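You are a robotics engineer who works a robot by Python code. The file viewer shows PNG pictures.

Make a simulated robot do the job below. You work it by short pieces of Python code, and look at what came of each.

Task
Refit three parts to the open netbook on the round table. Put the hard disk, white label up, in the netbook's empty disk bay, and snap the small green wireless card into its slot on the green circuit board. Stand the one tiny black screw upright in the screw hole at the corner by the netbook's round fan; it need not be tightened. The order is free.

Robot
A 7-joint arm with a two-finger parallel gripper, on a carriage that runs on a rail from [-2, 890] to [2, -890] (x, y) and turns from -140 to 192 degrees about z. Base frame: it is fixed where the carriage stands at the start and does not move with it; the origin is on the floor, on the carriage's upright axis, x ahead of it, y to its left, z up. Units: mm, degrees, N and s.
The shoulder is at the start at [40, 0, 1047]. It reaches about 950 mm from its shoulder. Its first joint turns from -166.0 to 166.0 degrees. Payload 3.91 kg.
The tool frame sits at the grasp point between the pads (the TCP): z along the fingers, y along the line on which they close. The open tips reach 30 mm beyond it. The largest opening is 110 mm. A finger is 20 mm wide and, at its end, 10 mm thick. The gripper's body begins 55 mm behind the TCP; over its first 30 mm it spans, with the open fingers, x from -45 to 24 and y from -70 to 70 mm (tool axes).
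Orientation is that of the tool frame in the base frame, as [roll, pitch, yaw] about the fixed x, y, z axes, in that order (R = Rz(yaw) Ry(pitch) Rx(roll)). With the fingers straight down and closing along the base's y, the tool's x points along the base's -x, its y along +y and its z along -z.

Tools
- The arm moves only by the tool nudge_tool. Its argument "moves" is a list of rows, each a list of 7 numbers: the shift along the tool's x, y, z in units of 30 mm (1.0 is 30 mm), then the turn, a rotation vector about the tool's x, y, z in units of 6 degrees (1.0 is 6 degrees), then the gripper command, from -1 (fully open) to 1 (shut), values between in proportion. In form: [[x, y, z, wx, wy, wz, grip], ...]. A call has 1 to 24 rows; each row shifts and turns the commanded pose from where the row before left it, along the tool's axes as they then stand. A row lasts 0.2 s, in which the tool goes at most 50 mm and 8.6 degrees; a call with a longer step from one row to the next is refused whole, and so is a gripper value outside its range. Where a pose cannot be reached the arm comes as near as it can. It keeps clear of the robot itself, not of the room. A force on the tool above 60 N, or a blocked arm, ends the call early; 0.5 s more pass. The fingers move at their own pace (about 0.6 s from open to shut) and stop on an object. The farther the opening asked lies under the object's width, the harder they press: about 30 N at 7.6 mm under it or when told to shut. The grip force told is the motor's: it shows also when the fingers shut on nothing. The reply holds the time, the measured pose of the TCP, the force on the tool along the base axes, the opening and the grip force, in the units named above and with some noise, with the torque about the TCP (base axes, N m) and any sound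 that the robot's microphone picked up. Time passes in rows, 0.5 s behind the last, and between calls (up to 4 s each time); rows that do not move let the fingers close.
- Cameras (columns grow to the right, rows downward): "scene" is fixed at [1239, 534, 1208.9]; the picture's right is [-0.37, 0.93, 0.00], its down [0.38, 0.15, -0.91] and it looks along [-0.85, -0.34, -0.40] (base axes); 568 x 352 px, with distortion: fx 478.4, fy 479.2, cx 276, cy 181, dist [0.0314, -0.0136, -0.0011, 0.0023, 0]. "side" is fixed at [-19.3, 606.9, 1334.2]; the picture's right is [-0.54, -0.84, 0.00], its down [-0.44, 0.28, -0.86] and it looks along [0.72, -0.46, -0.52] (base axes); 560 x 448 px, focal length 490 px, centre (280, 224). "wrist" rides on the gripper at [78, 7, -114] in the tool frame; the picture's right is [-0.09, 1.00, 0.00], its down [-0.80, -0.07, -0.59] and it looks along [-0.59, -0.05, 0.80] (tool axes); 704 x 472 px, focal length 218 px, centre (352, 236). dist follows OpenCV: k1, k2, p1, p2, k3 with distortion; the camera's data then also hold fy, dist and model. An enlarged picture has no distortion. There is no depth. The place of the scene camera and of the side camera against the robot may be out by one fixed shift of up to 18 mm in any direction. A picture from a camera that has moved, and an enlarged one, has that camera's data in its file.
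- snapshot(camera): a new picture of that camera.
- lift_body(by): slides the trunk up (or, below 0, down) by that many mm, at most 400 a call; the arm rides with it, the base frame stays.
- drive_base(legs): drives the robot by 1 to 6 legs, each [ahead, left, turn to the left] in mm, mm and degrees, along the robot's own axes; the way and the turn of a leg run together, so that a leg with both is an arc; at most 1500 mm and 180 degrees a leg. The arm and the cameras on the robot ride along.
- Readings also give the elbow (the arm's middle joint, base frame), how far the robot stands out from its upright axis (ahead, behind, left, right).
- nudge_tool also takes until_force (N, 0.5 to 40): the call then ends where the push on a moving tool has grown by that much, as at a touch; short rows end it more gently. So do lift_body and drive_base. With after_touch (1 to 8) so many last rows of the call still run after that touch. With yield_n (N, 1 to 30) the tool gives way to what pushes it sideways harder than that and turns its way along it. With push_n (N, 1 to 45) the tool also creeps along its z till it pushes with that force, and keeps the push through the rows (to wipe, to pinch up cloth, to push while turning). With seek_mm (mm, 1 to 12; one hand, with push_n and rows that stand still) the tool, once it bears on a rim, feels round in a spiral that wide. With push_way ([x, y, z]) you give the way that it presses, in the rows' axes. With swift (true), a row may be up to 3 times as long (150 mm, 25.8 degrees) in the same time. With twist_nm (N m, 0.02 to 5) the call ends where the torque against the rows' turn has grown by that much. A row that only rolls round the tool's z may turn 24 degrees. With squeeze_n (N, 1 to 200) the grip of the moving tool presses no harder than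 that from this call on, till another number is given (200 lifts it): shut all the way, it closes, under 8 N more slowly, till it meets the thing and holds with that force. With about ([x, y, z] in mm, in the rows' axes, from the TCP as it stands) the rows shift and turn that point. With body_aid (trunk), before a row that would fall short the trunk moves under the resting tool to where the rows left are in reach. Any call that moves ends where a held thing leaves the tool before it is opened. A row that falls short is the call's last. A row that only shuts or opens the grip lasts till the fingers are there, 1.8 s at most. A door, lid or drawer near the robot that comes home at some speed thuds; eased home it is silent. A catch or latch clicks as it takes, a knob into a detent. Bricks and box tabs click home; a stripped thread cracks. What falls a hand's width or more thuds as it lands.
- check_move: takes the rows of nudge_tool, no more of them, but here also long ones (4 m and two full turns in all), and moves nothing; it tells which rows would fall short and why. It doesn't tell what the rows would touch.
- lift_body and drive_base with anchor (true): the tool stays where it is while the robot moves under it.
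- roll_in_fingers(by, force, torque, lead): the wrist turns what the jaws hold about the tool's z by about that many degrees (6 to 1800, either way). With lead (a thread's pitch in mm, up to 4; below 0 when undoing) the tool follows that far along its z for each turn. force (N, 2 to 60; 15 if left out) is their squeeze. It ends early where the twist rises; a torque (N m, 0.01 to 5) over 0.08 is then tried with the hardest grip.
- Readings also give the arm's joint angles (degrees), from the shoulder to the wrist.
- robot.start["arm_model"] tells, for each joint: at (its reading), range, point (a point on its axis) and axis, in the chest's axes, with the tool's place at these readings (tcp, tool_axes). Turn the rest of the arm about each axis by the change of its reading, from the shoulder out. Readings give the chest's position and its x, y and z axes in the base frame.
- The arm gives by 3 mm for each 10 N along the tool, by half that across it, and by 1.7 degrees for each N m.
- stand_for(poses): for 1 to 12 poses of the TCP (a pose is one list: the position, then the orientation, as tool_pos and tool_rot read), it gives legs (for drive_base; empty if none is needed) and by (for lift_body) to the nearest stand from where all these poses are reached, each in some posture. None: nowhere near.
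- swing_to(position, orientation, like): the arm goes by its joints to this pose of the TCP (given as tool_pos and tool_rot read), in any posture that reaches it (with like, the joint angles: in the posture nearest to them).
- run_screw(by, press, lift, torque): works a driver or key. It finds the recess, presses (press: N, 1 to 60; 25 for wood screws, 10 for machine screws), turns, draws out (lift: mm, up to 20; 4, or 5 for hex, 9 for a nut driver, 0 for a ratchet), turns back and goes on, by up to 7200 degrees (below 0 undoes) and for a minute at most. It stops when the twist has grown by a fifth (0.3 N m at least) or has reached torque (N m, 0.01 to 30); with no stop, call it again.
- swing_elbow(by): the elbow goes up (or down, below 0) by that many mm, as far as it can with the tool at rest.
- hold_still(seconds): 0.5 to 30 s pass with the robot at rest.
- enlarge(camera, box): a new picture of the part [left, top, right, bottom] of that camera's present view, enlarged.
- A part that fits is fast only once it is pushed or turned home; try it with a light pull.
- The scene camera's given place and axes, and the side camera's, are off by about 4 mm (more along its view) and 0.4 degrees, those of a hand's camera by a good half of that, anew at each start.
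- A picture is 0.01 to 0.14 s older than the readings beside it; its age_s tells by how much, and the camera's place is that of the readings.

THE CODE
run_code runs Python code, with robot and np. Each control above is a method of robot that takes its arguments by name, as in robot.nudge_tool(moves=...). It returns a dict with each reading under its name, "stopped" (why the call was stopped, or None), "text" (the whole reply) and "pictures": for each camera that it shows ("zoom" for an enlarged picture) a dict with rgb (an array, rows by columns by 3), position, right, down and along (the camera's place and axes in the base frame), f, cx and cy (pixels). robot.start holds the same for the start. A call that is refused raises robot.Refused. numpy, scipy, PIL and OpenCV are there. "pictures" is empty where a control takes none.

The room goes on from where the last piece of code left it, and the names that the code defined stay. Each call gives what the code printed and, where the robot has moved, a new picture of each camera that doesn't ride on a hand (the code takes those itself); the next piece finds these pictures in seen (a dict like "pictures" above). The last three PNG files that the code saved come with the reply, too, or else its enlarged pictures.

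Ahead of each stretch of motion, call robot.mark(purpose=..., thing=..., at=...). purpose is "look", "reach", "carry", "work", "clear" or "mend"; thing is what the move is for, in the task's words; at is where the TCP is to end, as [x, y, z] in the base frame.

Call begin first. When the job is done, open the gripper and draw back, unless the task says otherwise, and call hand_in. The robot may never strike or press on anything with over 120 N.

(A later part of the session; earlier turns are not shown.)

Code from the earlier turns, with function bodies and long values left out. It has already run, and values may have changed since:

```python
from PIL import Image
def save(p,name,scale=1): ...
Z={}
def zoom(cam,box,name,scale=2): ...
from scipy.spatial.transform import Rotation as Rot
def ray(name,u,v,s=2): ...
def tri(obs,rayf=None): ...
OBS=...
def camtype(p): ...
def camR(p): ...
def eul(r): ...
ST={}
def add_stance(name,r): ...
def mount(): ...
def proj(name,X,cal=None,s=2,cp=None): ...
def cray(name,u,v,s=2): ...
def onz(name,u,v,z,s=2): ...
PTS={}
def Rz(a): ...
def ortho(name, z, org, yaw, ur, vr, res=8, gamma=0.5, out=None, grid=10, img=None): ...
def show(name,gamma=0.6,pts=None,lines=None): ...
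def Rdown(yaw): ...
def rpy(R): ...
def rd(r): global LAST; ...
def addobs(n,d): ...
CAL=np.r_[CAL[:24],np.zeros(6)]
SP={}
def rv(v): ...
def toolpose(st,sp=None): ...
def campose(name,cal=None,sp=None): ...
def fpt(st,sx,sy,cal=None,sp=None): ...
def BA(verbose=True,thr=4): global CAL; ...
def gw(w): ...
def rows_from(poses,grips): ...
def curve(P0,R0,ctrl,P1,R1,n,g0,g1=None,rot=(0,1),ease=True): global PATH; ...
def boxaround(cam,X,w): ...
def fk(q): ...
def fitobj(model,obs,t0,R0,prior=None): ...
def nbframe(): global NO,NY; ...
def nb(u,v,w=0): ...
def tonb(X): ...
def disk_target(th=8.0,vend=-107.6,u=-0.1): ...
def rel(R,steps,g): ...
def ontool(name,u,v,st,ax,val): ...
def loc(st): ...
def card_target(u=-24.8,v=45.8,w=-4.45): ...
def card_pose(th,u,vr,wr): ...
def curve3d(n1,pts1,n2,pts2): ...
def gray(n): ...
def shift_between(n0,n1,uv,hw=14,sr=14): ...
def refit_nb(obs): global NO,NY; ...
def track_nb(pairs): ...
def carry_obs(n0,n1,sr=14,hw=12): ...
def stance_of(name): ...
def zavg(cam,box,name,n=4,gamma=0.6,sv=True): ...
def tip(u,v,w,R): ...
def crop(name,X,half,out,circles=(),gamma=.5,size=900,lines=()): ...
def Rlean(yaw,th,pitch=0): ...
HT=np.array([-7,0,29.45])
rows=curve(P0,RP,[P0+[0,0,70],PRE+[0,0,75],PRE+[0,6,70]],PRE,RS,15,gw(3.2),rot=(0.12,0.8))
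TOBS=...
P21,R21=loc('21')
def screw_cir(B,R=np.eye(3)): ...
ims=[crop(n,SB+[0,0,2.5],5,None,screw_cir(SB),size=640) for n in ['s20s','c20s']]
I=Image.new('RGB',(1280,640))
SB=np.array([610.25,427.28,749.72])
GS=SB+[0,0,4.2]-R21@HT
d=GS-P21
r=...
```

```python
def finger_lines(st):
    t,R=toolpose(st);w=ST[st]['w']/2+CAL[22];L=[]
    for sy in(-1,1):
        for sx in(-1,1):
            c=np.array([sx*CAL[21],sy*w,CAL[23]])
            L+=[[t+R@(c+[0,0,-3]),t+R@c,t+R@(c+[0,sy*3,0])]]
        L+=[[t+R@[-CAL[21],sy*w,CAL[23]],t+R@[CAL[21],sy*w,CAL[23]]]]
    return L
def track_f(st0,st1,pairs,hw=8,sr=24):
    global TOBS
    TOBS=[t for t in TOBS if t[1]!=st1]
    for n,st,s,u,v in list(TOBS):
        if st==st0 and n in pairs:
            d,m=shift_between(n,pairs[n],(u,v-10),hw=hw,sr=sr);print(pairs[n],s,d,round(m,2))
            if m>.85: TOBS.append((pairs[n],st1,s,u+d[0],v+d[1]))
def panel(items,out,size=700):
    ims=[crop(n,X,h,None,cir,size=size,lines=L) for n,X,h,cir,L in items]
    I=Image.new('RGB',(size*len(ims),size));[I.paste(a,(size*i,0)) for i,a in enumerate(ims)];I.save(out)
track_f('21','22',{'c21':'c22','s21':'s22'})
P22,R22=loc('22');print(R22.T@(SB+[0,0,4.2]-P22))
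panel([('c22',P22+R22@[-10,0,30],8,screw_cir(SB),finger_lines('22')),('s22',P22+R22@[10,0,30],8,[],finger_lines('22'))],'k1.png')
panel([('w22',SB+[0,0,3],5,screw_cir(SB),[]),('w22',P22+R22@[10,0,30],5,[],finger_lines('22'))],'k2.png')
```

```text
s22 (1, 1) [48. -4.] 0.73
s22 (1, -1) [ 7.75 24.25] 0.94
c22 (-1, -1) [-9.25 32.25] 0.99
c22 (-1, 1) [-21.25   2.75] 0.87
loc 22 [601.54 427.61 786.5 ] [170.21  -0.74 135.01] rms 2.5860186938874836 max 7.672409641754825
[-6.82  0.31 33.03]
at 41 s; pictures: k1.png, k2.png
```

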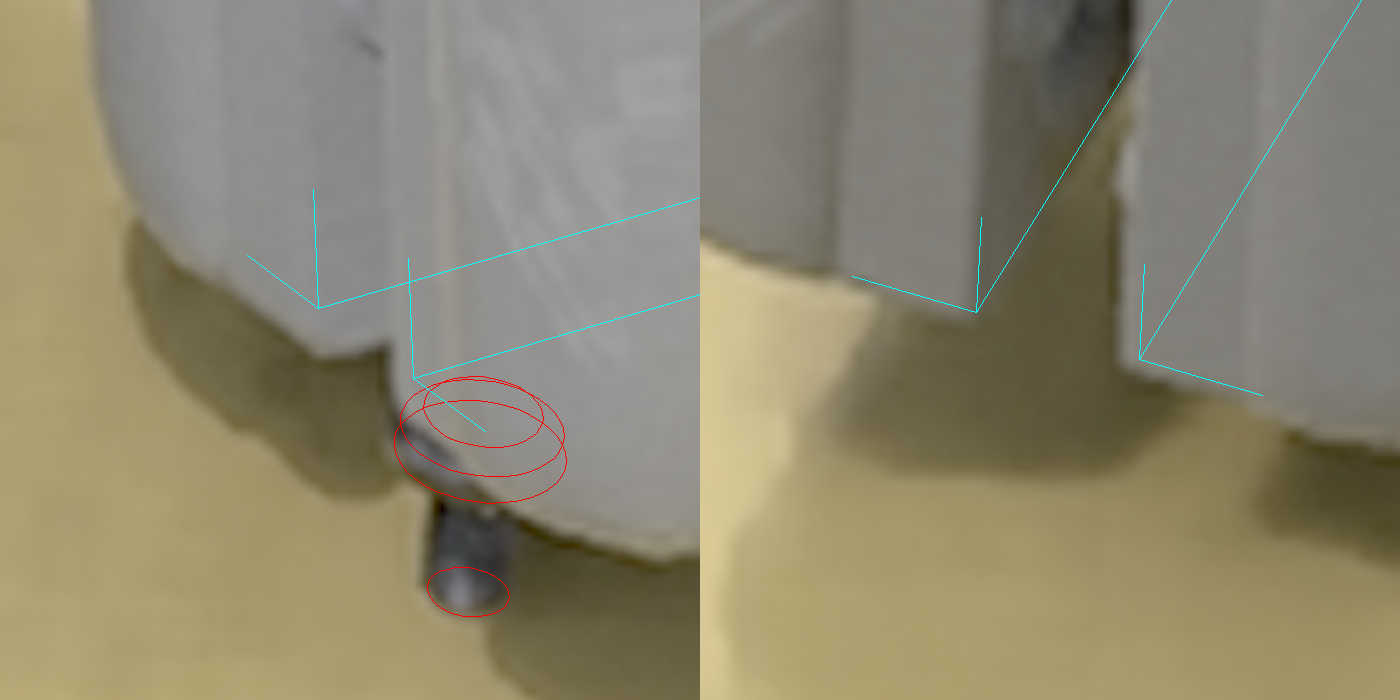

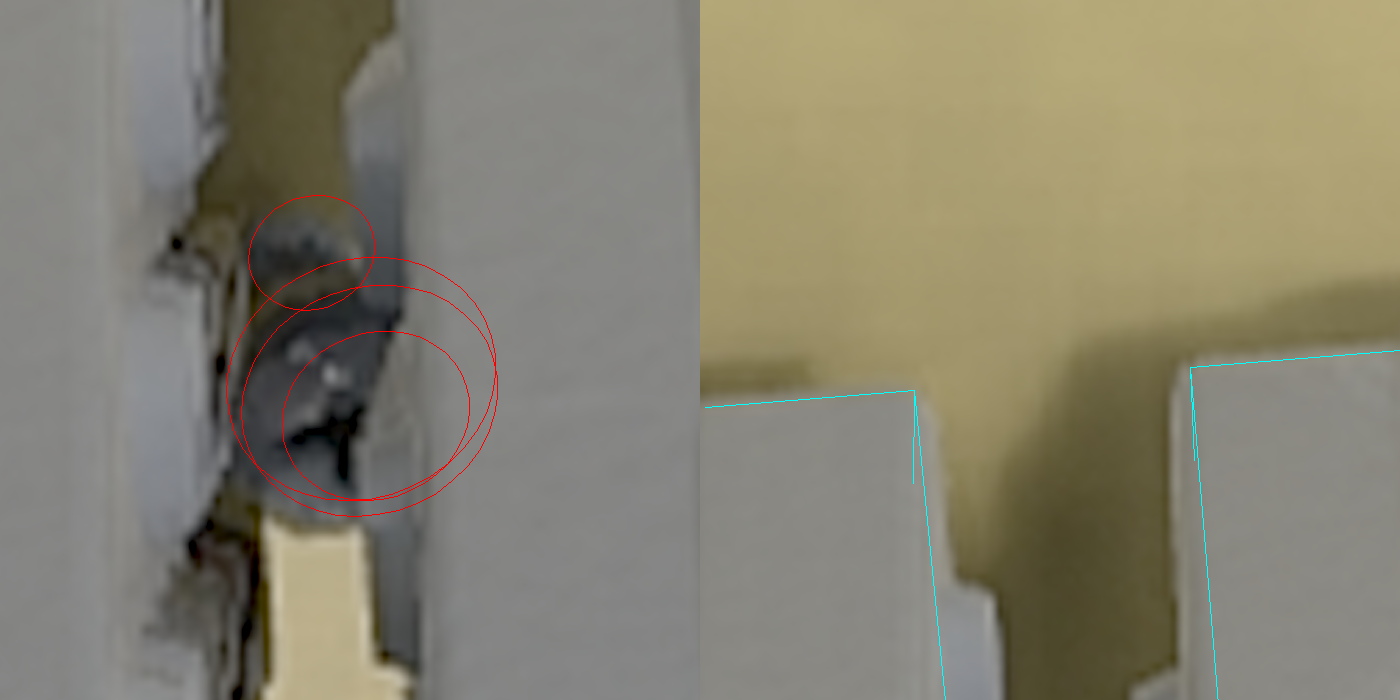

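```python
CROPS={}
def crop_tf(name,X,half,size):
    u,v=proj(name,X,s=1);c,R=campose(name);k=Z[name]['f']/((X-c)@R[:,2]);h=half*k
    return (u-h,v-h,2*h/size)
def uncrop(name,x,y,size=700):
    a,b,k=CROPS[name];return (2*(a+k*(x%size)),2*(b+k*y))
def panel(items,out,size=700):
    ims=[]
    for n,X,h,cir,L in items:
        ims.append(crop(n,X,h,None,cir,size=size,lines=L));CROPS[n]=crop_tf(n,X,h,size)
    I=Image.new('RGB',(size*len(ims),size));[I.paste(a,(size*i,0)) for i,a in enumerate(ims)];I.save(out)
CROPS['c22']=crop_tf('c22',P22+R22@[-10,0,30],8,700);CROPS['s22']=crop_tf('s22',P22+R22@[10,0,30],8,700)
def setf(st,lst):
    global TOBS
    TOBS=[t for t in TOBS if t[1]!=st]+[(n,st,s,*uncrop(n,x,y)) for n,s,x,y in lst]
CAL[22]=0.62
setf('22',[('c22',(-1,-1),320,358),('c22',(-1,1),395,417),('s22',(1,1),970,322),('s22',(1,-1),1120,363)])
P22,R22=loc('22');print(R22.T@(SB+[0,0,4.2]-P22),P22-P21,d)
print('mid of pads in wrist',(ontool('w21',634,351,'21',2,30)+ontool('w21',731,342,'21',2,30))/2,(ontool('w10',517,395,'10',2,28.55)+ontool('w10',856,367,'10',2,28.55))/2)
panel([('c22',P22+R22@[-10,0,30],8,screw_cir(SB),finger_lines('22')),('s22',P22+R22@[10,0,30],8,[],finger_lines('22'))],'k1.png')
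panel([('w22',SB+[0,0,3],5,screw_cir(SB),[])],'k2.png')
```

```text
loc 22 [602.26 427.67 785.74] [170.21  -0.74 135.02] rms 0.6365570628923266 max 1.3446284299985256
[-6.34 -0.1  32.19] [ 0.01 -1.1  -3.81] [-0.28 -0.4  -6.54]
mid of pads in wrist [ 9.61 -0.   30.  ] [ 8.12  0.06 28.55]
at 41 s; pictures: k1.png, k2.png
```

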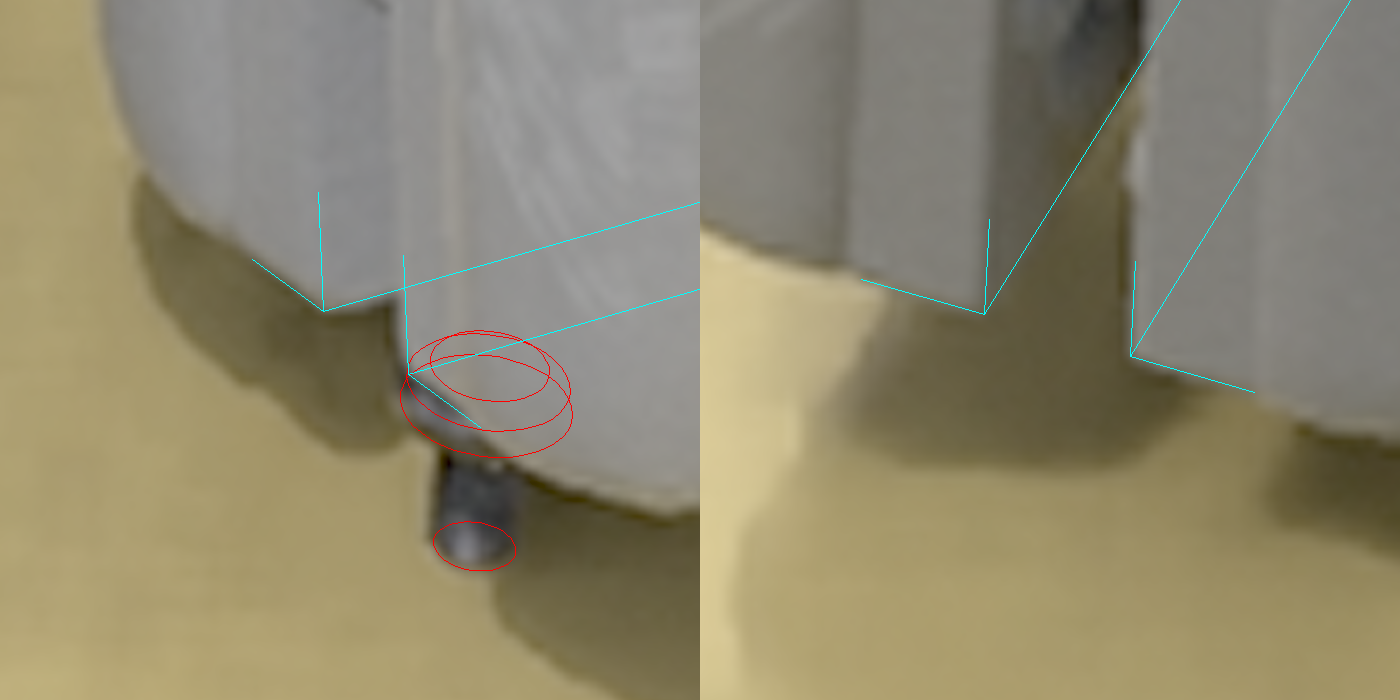

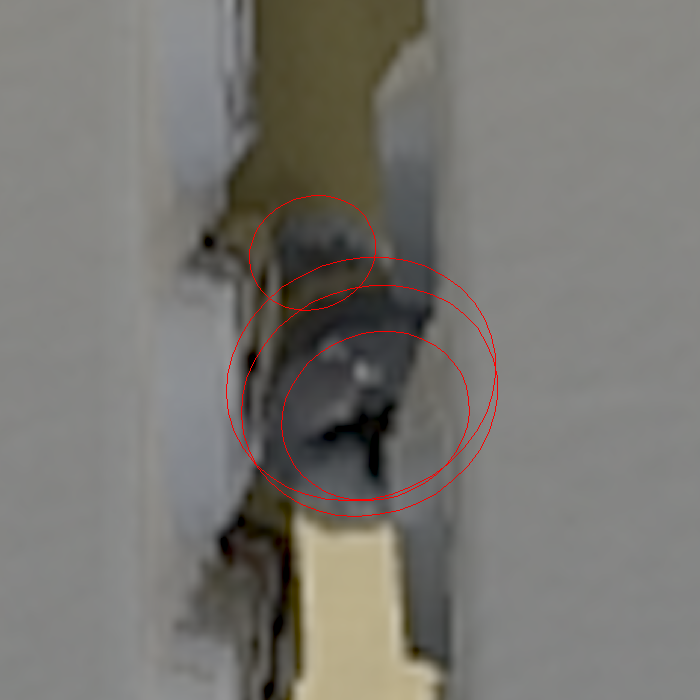

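```python
BXC=boxaround('scene',np.array([610.22,427.2,749.7])+[-6,0,10],70);BXS=boxaround('side',np.array([610.22,427.2,749.7])+[-6,0,10],60)
def look_screw(st,r,Pg,Rg):
    add_stance(st,r);SP[st]=np.r_[Pg-ST[st]['pos'],0,0,0]
    zavg('wrist',[297,165,414,243],'w'+st,n=6,sv=False);zavg('scene',BXC,'c'+st,n=6,sv=False);zavg('side',BXS,'s'+st,n=6,sv=False)
    draw_screw(st)
def draw_screw(st):
    P,R=toolpose(st)
    panel([('c'+st,P+R@[-10,0,30],8,screw_cir(SB),finger_lines(st)),('s'+st,P+R@[10,0,30],8,[],finger_lines(st))],'k1.png')
    panel([('w'+st,SB+[0,0,3],5,[],[]),('w'+st,SB+[0,0,3],5,screw_cir(SB),[])],'k2.png')
def trows(steps,g): return [[s[0]/30,s[1]/30,s[2]/30,0,0,0,g] for s in steps]
r=robot.nudge_tool(moves=trows([[0,0,0],[0,-.05,1.0],[0,-.05,.9],[0,0,.5],[0,0,0]],gw(7)));rd(r)
look_screw('23',r,P22+R22@[0,-.1,2.4],R22)
```

```text
clock: 42.3
tool_pos: [603.6, 427.5, 784.0]
tool_rot: [170.2, -0.7, 135.0]
wrist_force: [1.0, -0.3, 0.8]
wrist_torque: [0.0, -0.02, 0.0]
grip_width: 8.1
grasp_force: 0.0
joint angles: [-13.6, 50.0, -3.9, 95.7, 19.6, 27.9, 39.4]
elbow: [342.3, 374.1, 1261.8]
joints allow a turn about the tool's z of: [160.0, -270.0]
trunk travel left (down, up): [-492.0, 98.0]
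robot x, y, heading: [2.5, 301.5, -0.2]
stands out: [653.0, 209.0, 801.0, 1400.0]
chest position: [-1.3, 299.5, 1046.9]
chest axes: [[1.0, -0.0015, 0.0], [0.0015, 1.0, 0.0], [0.0, 0.0, 1.0]]
mount [  79.73    5.98 -113.57] [-27.56 -30.17  91.51]
at 42 s; pictures: scene, side, k1.png, k2.png
```

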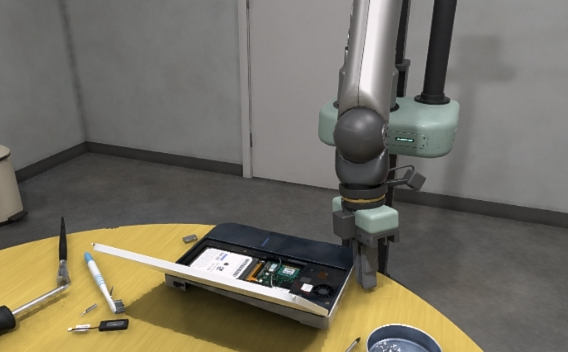

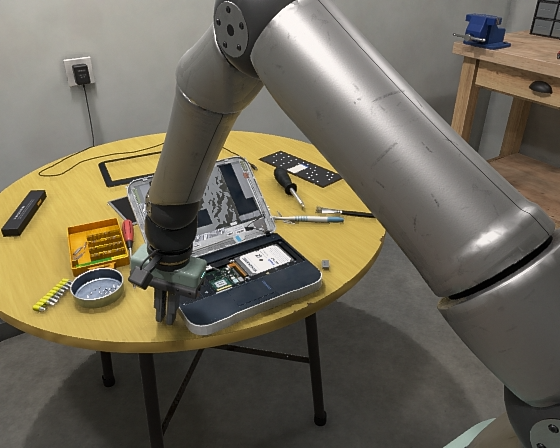

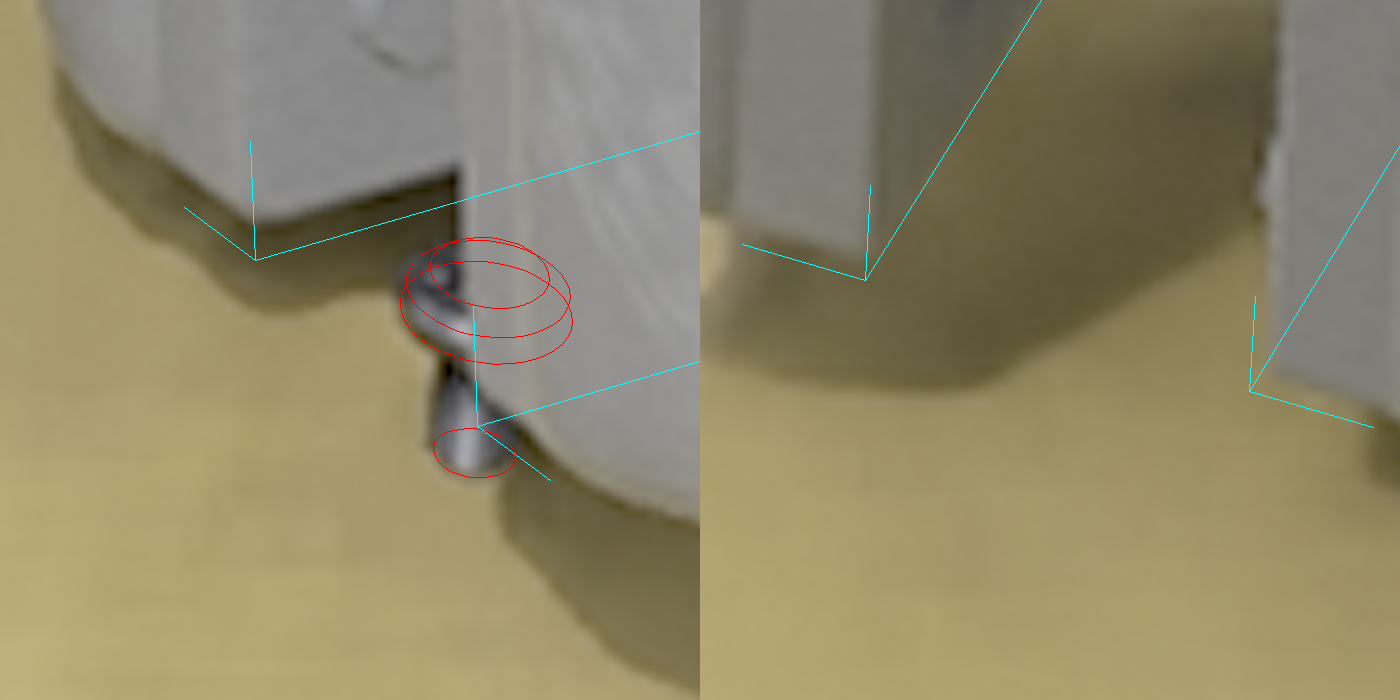

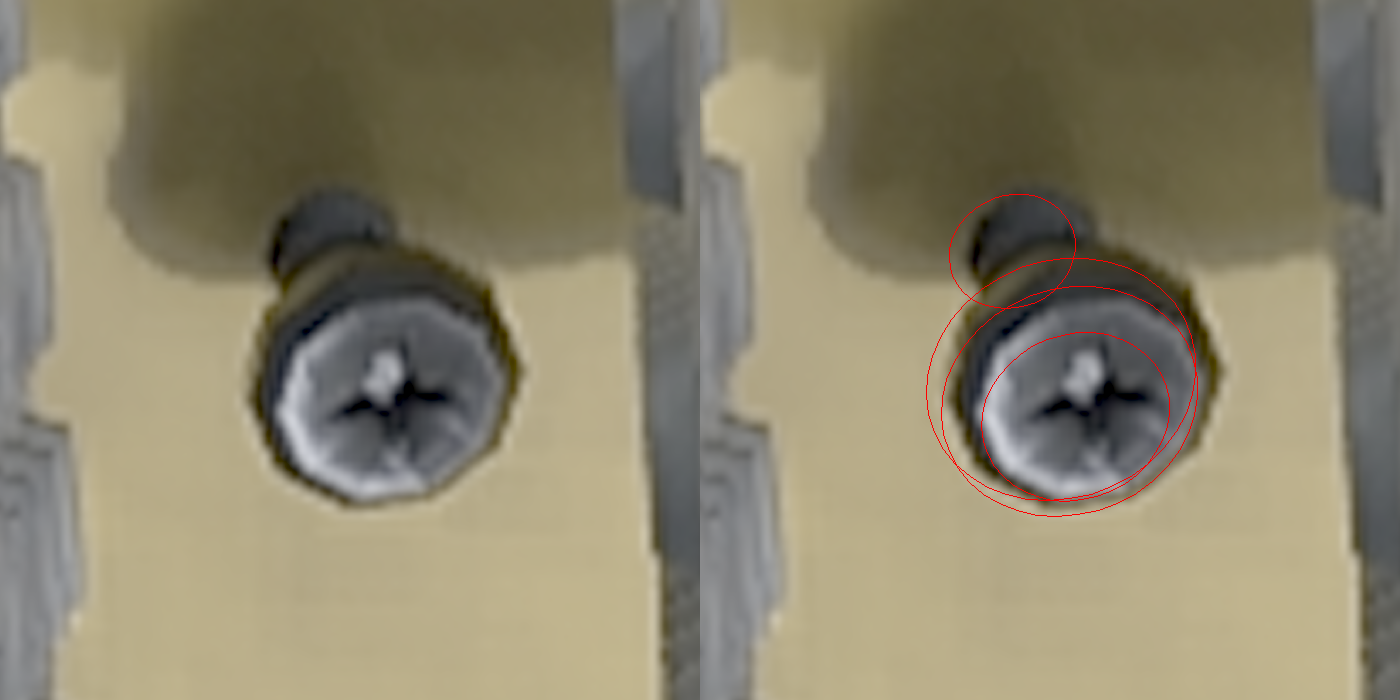

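```python
PTS['head']=SB+[0,0,4.15]
print(proj('w23',PTS['head']),uncrop('w23',362,387))
setf('23',[('c23',(-1,-1),250,227),('c23',(-1,1),468,388),('s23',(1,1),868,260),('s23',(1,-1),1262,370)])
addobs('w23',dict(head=uncrop('w23',386,376)))
P23,R23=loc('23');print(R23.T@(SB+[0,0,4.2]-P23),'upper pad edge height',(P23+R23@[-6.5,1.95,30])[2]-SB[2],'lowest',(P23+R23@[-10,-14.1,30])[2]-SB[2])
draw_screw('23')
```

```text
[703.99 585.84] (np.float64(703.3493763741247), np.float64(585.4918429833809))
loc 23 [602.06 427.75 784.03] [170.21  -0.7  134.98] rms 0.7047708478312101 max 2.20125146731665
[-6.49  0.28 30.53] upper pad edge height 5.005963398053268 lowest 2.235101045300212
at 42 s; pictures: k1.png, k2.png
```

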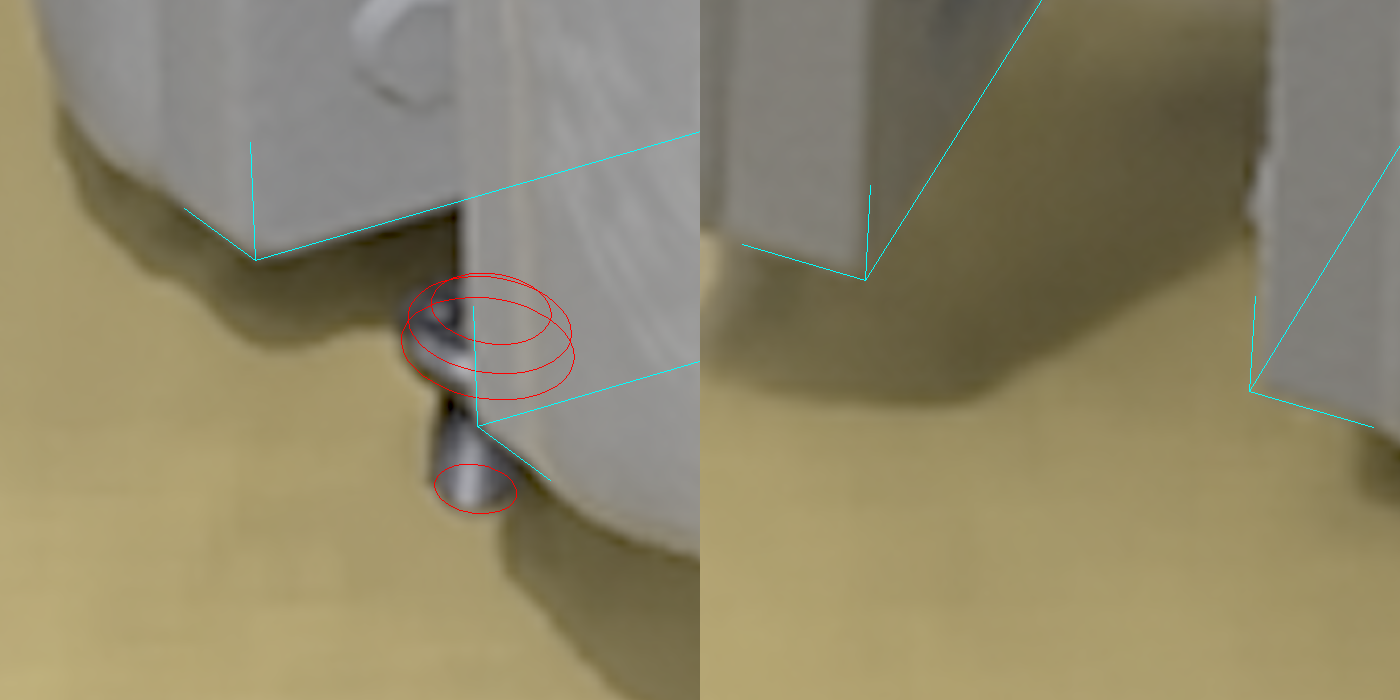

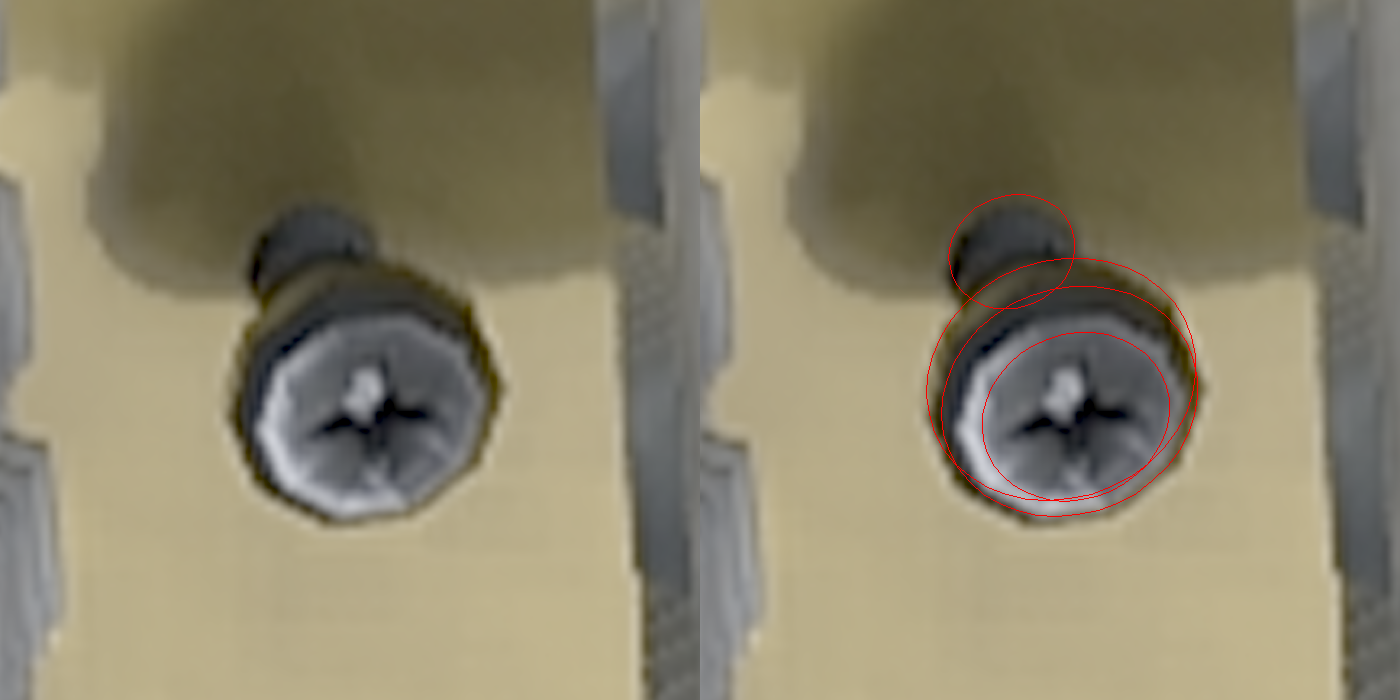

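```python
r=robot.nudge_tool(moves=trows([[0,.2,.6],[0,.12,.45],[0,0,0]],gw(7)));rd(r)
look_screw('24',r,P23+R23@[0,.3,1.05],R23)
uv=[o[1:] for o in OBS['head'] if o[0]=='w23'][0];d,m=shift_between('w23','w24',uv,hw=16);print(d,m);addobs('w24',dict(head=(uv[0]+d[0],uv[1]+d[1])))
for n,s in [('c',(-1,-1)),('c',(-1,1)),('s',(1,1)),('s',(1,-1))]:
    q=proj(n+'23',P23+R23@[s[0]*9,s[1]*16,3]);print(n,s,shift_between(n+'23',n+'24',q,hw=16))
```

```text
clock: 43.0
tool_pos: [602.2, 429.8, 782.6]
tool_rot: [170.2, -0.7, 135.0]
wrist_force: [-0.5, -1.0, -0.6]
wrist_torque: [-0.02, -0.02, 0.02]
grip_width: 8.1
grasp_force: 0.1
joint angles: [-13.7, 50.3, -3.9, 95.5, 19.7, 27.8, 39.5]
elbow: [348.2, 370.0, 1261.0]
joints allow a turn about the tool's z of: [160.0, -270.0]
trunk travel left (down, up): [-492.0, 98.0]
robot x, y, heading: [2.5, 301.5, -0.2]
stands out: [653.0, 209.0, 801.0, 1400.0]
chest position: [-1.4, 299.5, 1046.9]
chest axes: [[1.0, -0.0015, 0.0], [0.0015, 1.0, 0.0], [0.0, 0.0, 1.0]]
mount [  77.39    5.66 -112.95] [-27.6  -30.08  91.6 ]
[-14.75  25.25] 0.9222270250320435
c (-1, -1) (array([ 0.5, -1. ]), 0.9450183510780334)
c (-1, 1) (array([12.25, 21.  ]), 0.989906907081604)
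s (1, 1) (array([-14.5 ,  16.75]), 0.99635249376297)
s (1, -1) (array([-14.75,  16.75]), 0.9817613959312439)
at 43 s; pictures: scene, side, k1.png, k2.png
```

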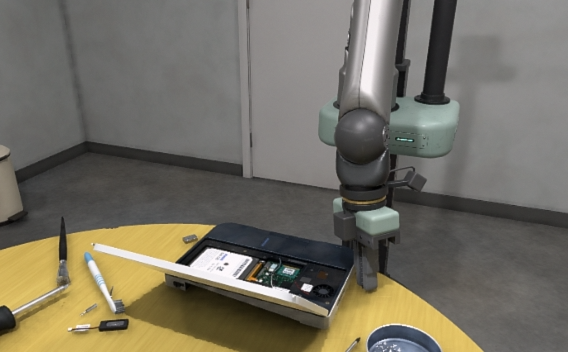

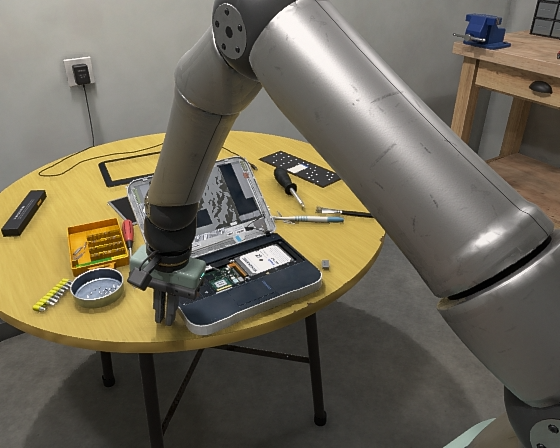

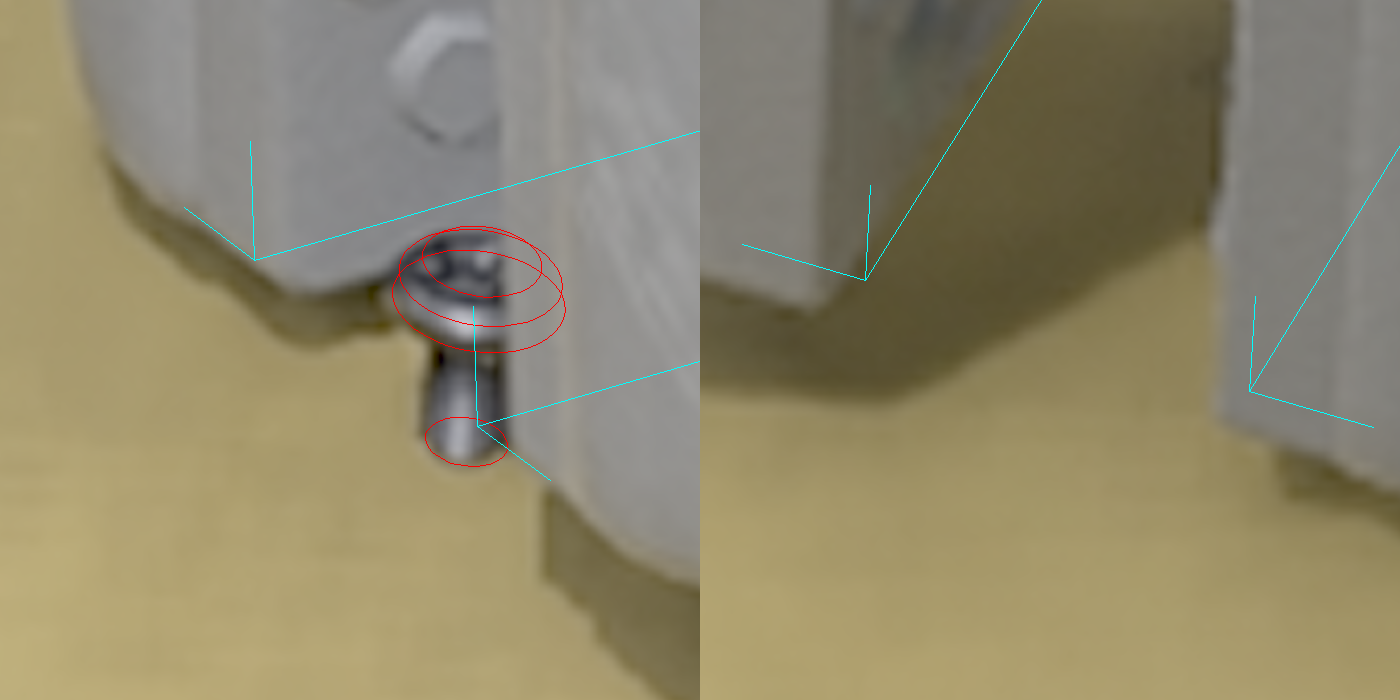

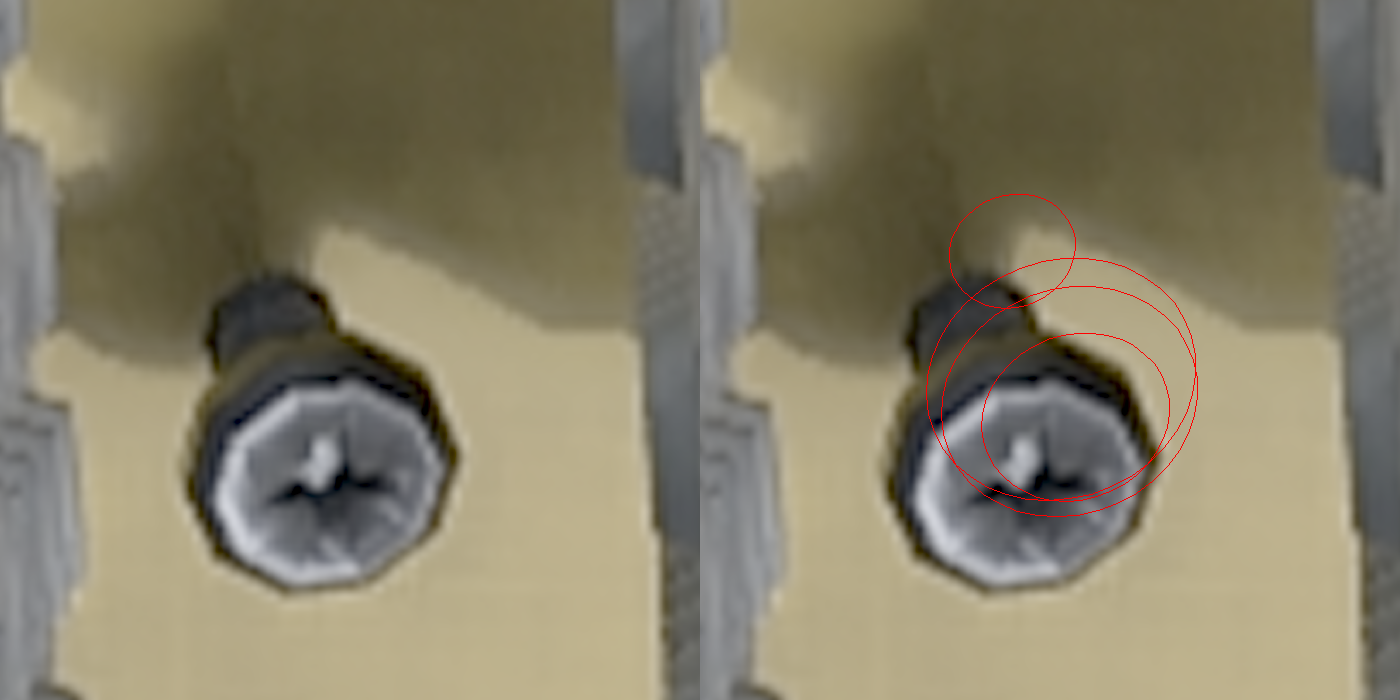

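```python
def shift_f(st0,st1,dc,ds):
    global TOBS
    TOBS=[t for t in TOBS if t[1]!=st1]
    for n,st,s,u,v in list(TOBS):
        if st==st0 and n[0] in 'cs':
            d=dc if n[0]=='c' else ds;TOBS.append((n[0]+st1,st1,s,u+d[0],v+d[1]))
setf('24',[('c24',(-1,-1),292,297),('c24',(-1,1),510,460),('s24',(1,1),815,312),('s24',(1,-1),1210,421)])
P24,R24=loc('24');print(R24.T@(SB+[0,0,4.2]-P24),'upper pad edge height',(P24+R24@[-6.5,1.95,30])[2]-SB[2],'lowest',(P24+R24@[-10,-14.1,30])[2]-SB[2])
Q={'8':[-21.5,64.9,-0.9,60.6,1.4,54.6,20.0],'9':[-21.8,66.0,-1.2,60.0,1.1,54.1,20.3],'10':[-21.7,66.0,-1.2,59.9,1.2,54.0,20.3],'11':[-2.0,52.3,-1.0,85.9,1.1,41.9,1.6],'12':[-1.9,52.8,-1.1,85.5,1.1,41.8,1.6],'14':[-1.2,52.4,-0.3,86.2,1.6,41.1,0.9],'15':[-1.3,52.3,-0.3,86.3,1.6,41.1,0.9],'17':[-1.3,52.3,-0.2,86.3,1.6,41.1,0.9],'18':[-1.2,52.5,-0.2,86.0,1.7,41.3,0.9],'19':[-1.1,52.5,-0.1,85.9,1.7,41.4,0.8],
'21':[-13.8,49.4,-4.1,95.8,19.6,28.3,39.7],'22':[-13.6,49.8,-3.9,95.8,19.6,28.0,39.4],'23':[-13.6,50.0,-3.9,95.7,19.6,27.9,39.4],'24':[-13.7,50.3,-3.9,95.5,19.7,27.8,39.5]}
for k,q in Q.items():
    p,R=fk(q);P,Rr=toolpose(k);print(k,P,P-p,Rot.from_matrix(Rr@R.T).as_rotvec(degrees=True))
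q=np.array(Q['24']);p0,R0=fk(q)
for i in range(7):
    e=np.zeros(7);e[i]=.1;p,R=fk(q+e);print(i,p+R@[0,0,30]-p0-R0@[0,0,30])
```

```text
loc 24 [602.45 429.1  782.42] [170.14  -0.71 134.96] rms 0.6222189591601133 max 1.347299064665484
[-7.15 -0.7  28.72] upper pad edge height 3.3997036047130678 lowest 0.6076725783099164
8 [668.83 542.43 789.96] [-0.    0.33 -0.26] [-0.03 -0.04 -0.08]
9 [670.3  542.05 781.05] [ 0.7  -0.3   0.48] [ 0.02 -0.17 -0.16]
10 [670.17 542.42 780.48] [-0.71  0.53 -0.64] [-0.03 -0.02 -0.01]
11 [630.34 311.57 801.3 ] [-0.57 -0.56  0.47] [-0.08 -0.01 -0.11]
12 [632.13 311.11 797.95] [-0.16  0.96  0.4 ] [-0.04 -0.03  0.05]
14 [630.46 312.43 798.32] [-0.55  0.64 -0.07] [ 0.01  0.03 -0.06]
15 [630.   313.18 798.57] [-0.64  0.36 -0.37] [ 0.06  0.09 -0.1 ]
17 [629.96 313.3  798.53] [-0.65 -0.49 -0.41] [ 0.    0.1  -0.19]
18 [631.12 312.99 798.57] [-0.29 -0.04  0.29] [-0.04  0.03 -0.11]
19 [631.52 312.3  798.94] [-0.32 -0.68  0.19] [-0.09  0.03 -0.17]
21 [602.25 428.77 789.56] [-0.54  0.37 -0.37] [ 0.08  0.04 -0.09]
22 [602.26 427.67 785.74] [ 0.16 -0.17 -0.23] [-0.06  0.06 -0.09]
23 [602.06 427.75 784.03] [-0.32 -0.02 -0.42] [-0.05  0.04 -0.12]
24 [602.45 429.1  782.42] [-0.35  0.18  0.02] [-0.02 -0.02 -0.05]
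0 [ 0.23 -0.99 -0.  ]
1 [-0.5  -0.12 -1.02]
2 [-0.24  1.01 -0.  ]
3 [-0.86 -0.2  -0.46]
4 [0.02 0.19 0.03]
5 [-0.41  0.04 -0.04]
6 [-0. -0. -0.]
at 43 s; pictures: none, as the robot has not moved
```

```python
def quick(st0,st,r):
    # pose from image shifts against stance st0 (same opening)
    P0,R0=toolpose(st0);add_stance(st,r);SP[st]=np.r_[P0-ST[st]['pos'],0,0,0]
    zavg('wrist',[297,165,414,243],'w'+st,n=3,sv=False);zavg('scene',BXC,'c'+st,n=3,sv=False);zavg('side',BXS,'s'+st,n=3,sv=False)
    uv=[o[1:] for o in OBS['head'] if o[0]=='w'+st0][0];d,m=shift_between('w'+st0,'w'+st,uv,hw=16,sr=20);addobs('w'+st,dict(head=(uv[0]+d[0],uv[1]+d[1])))
    dc,mc=shift_between('c'+st0,'c'+st,proj('c'+st0,P0+R0@[-9,16,3]),hw=16,sr=20);ds,ms=shift_between('s'+st0,'s'+st,proj('s'+st0,P0+R0@[9,16,3]),hw=16,sr=20)
    print(d,dc,ds,np.array([m,mc,ms]));shift_f(st0,st,dc,ds);P,R=loc(st)
    print('moved',P-P0,'head in tool',R.T@(SB+[0,0,4.2]-P),'pad edge',round((P+R@[-6.5,1.95,30])[2]-SB[2],2),r['joint angles'],r['clock']);return P,R
r=robot.hold_still(seconds=2);P25,R25=quick('24','25',r);draw_screw('25')
```

```text
mount [  77.19    5.67 -112.98] [-27.53 -30.01  91.62]
[ 0.25 -1.75] [-1.   -1.75] [ 0.75 -1.75] [0.99 0.99 1.  ]
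loc 25 [602.43 429.05 782.57] [170.13  -0.66 134.97] rms 1.6891652830981192 max 6.707944034716983
moved [-0.03 -0.06  0.15] head in tool [-7.11 -0.67 28.88] pad edge 3.56 [-13.7, 50.2, -3.9, 95.6, 19.7, 27.8, 39.5] 45.0
at 45 s; pictures: scene, side, k1.png, k2.png
```

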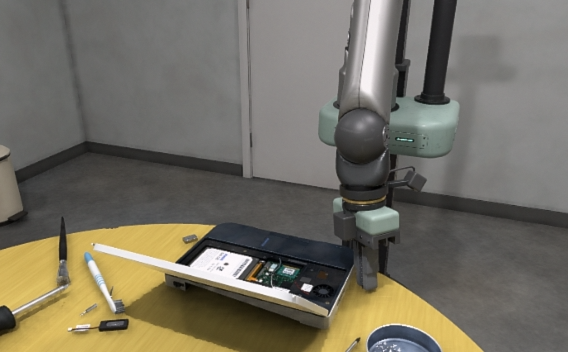

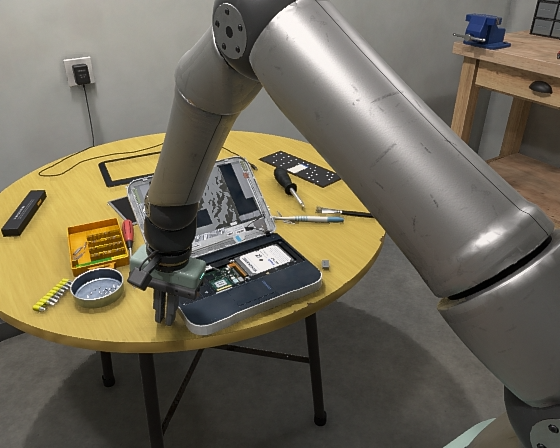

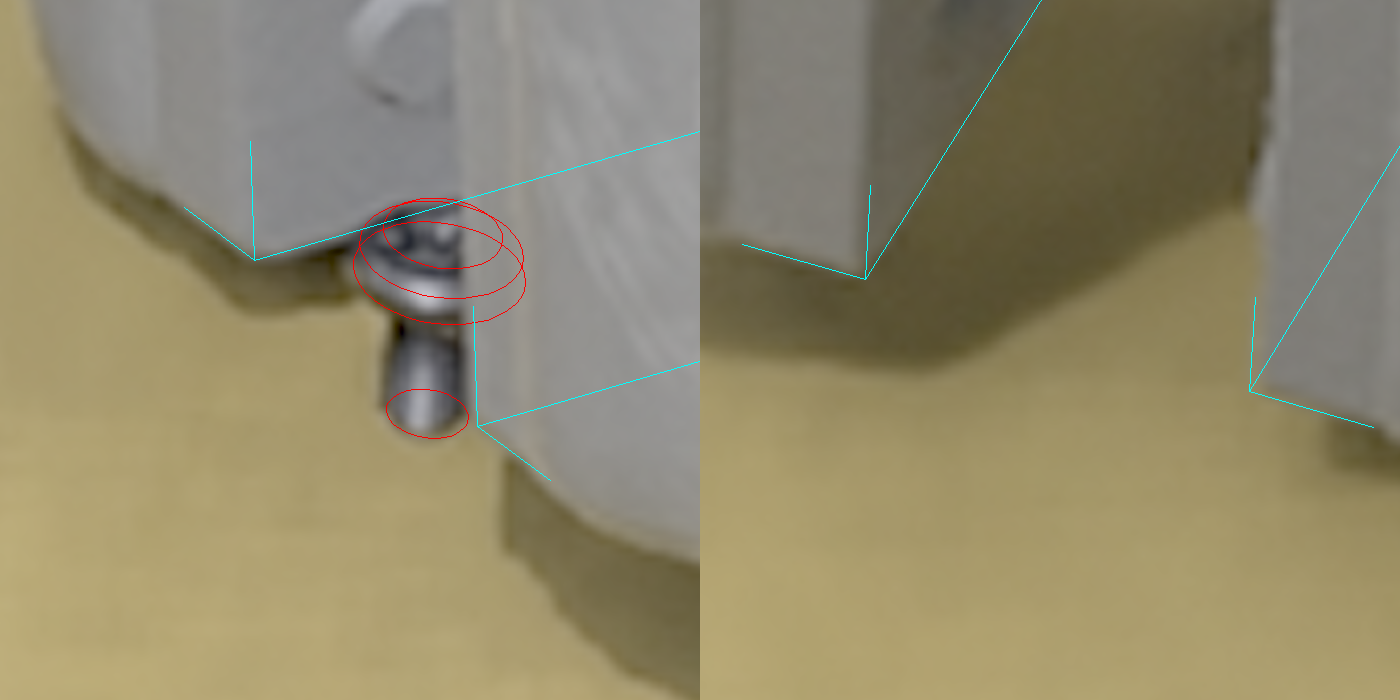

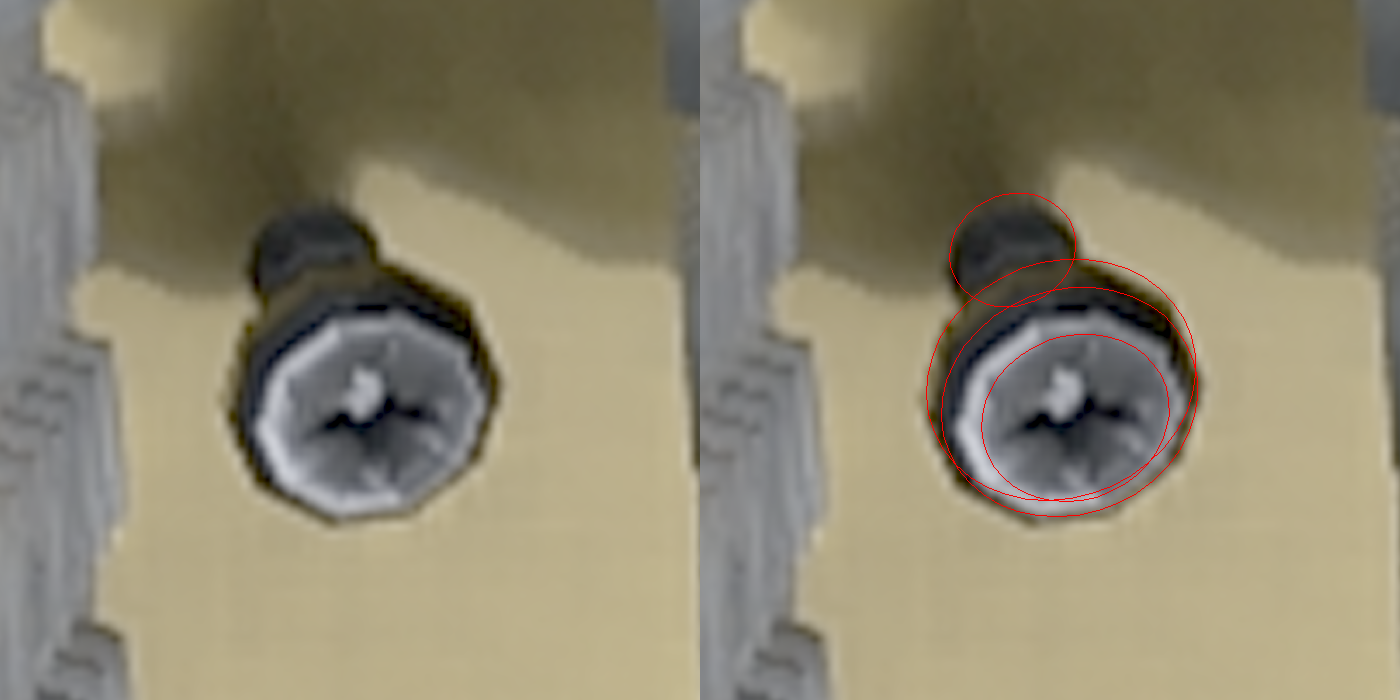

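```python
_so=stance_of
def stance_of(name): return Z[name].get('_s') or _so(name)
r=robot.nudge_tool(moves=trows([[0.0,-.1,-.085]]*5+[[0,0,0]]*2,gw(7)));P26,R26=quick('25','26',r);print('cmd',R25@[0,-.5,-.425]);draw_screw('26')
```

```text
mount [  78.2     8.29 -114.04] [-27.49 -30.03  91.62]
[  5.25 -13.75] [-10.75   0.  ] [ 8.5  -5.75] [0.95 0.99 1.  ]
loc 26 [602.81 428.12 782.56] [170.18  -0.68 134.95] rms 0.6944298103931171 max 1.38576493813855
moved [ 0.38 -0.93 -0.01] head in tool [-6.19 -0.27 28.95] pad edge 3.54 [-13.6, 50.3, -3.9, 95.5, 19.7, 27.9, 39.4] 46.5
cmd [-0.4  -0.4   0.33]
at 47 s; pictures: scene, side, k1.png, k2.png
```

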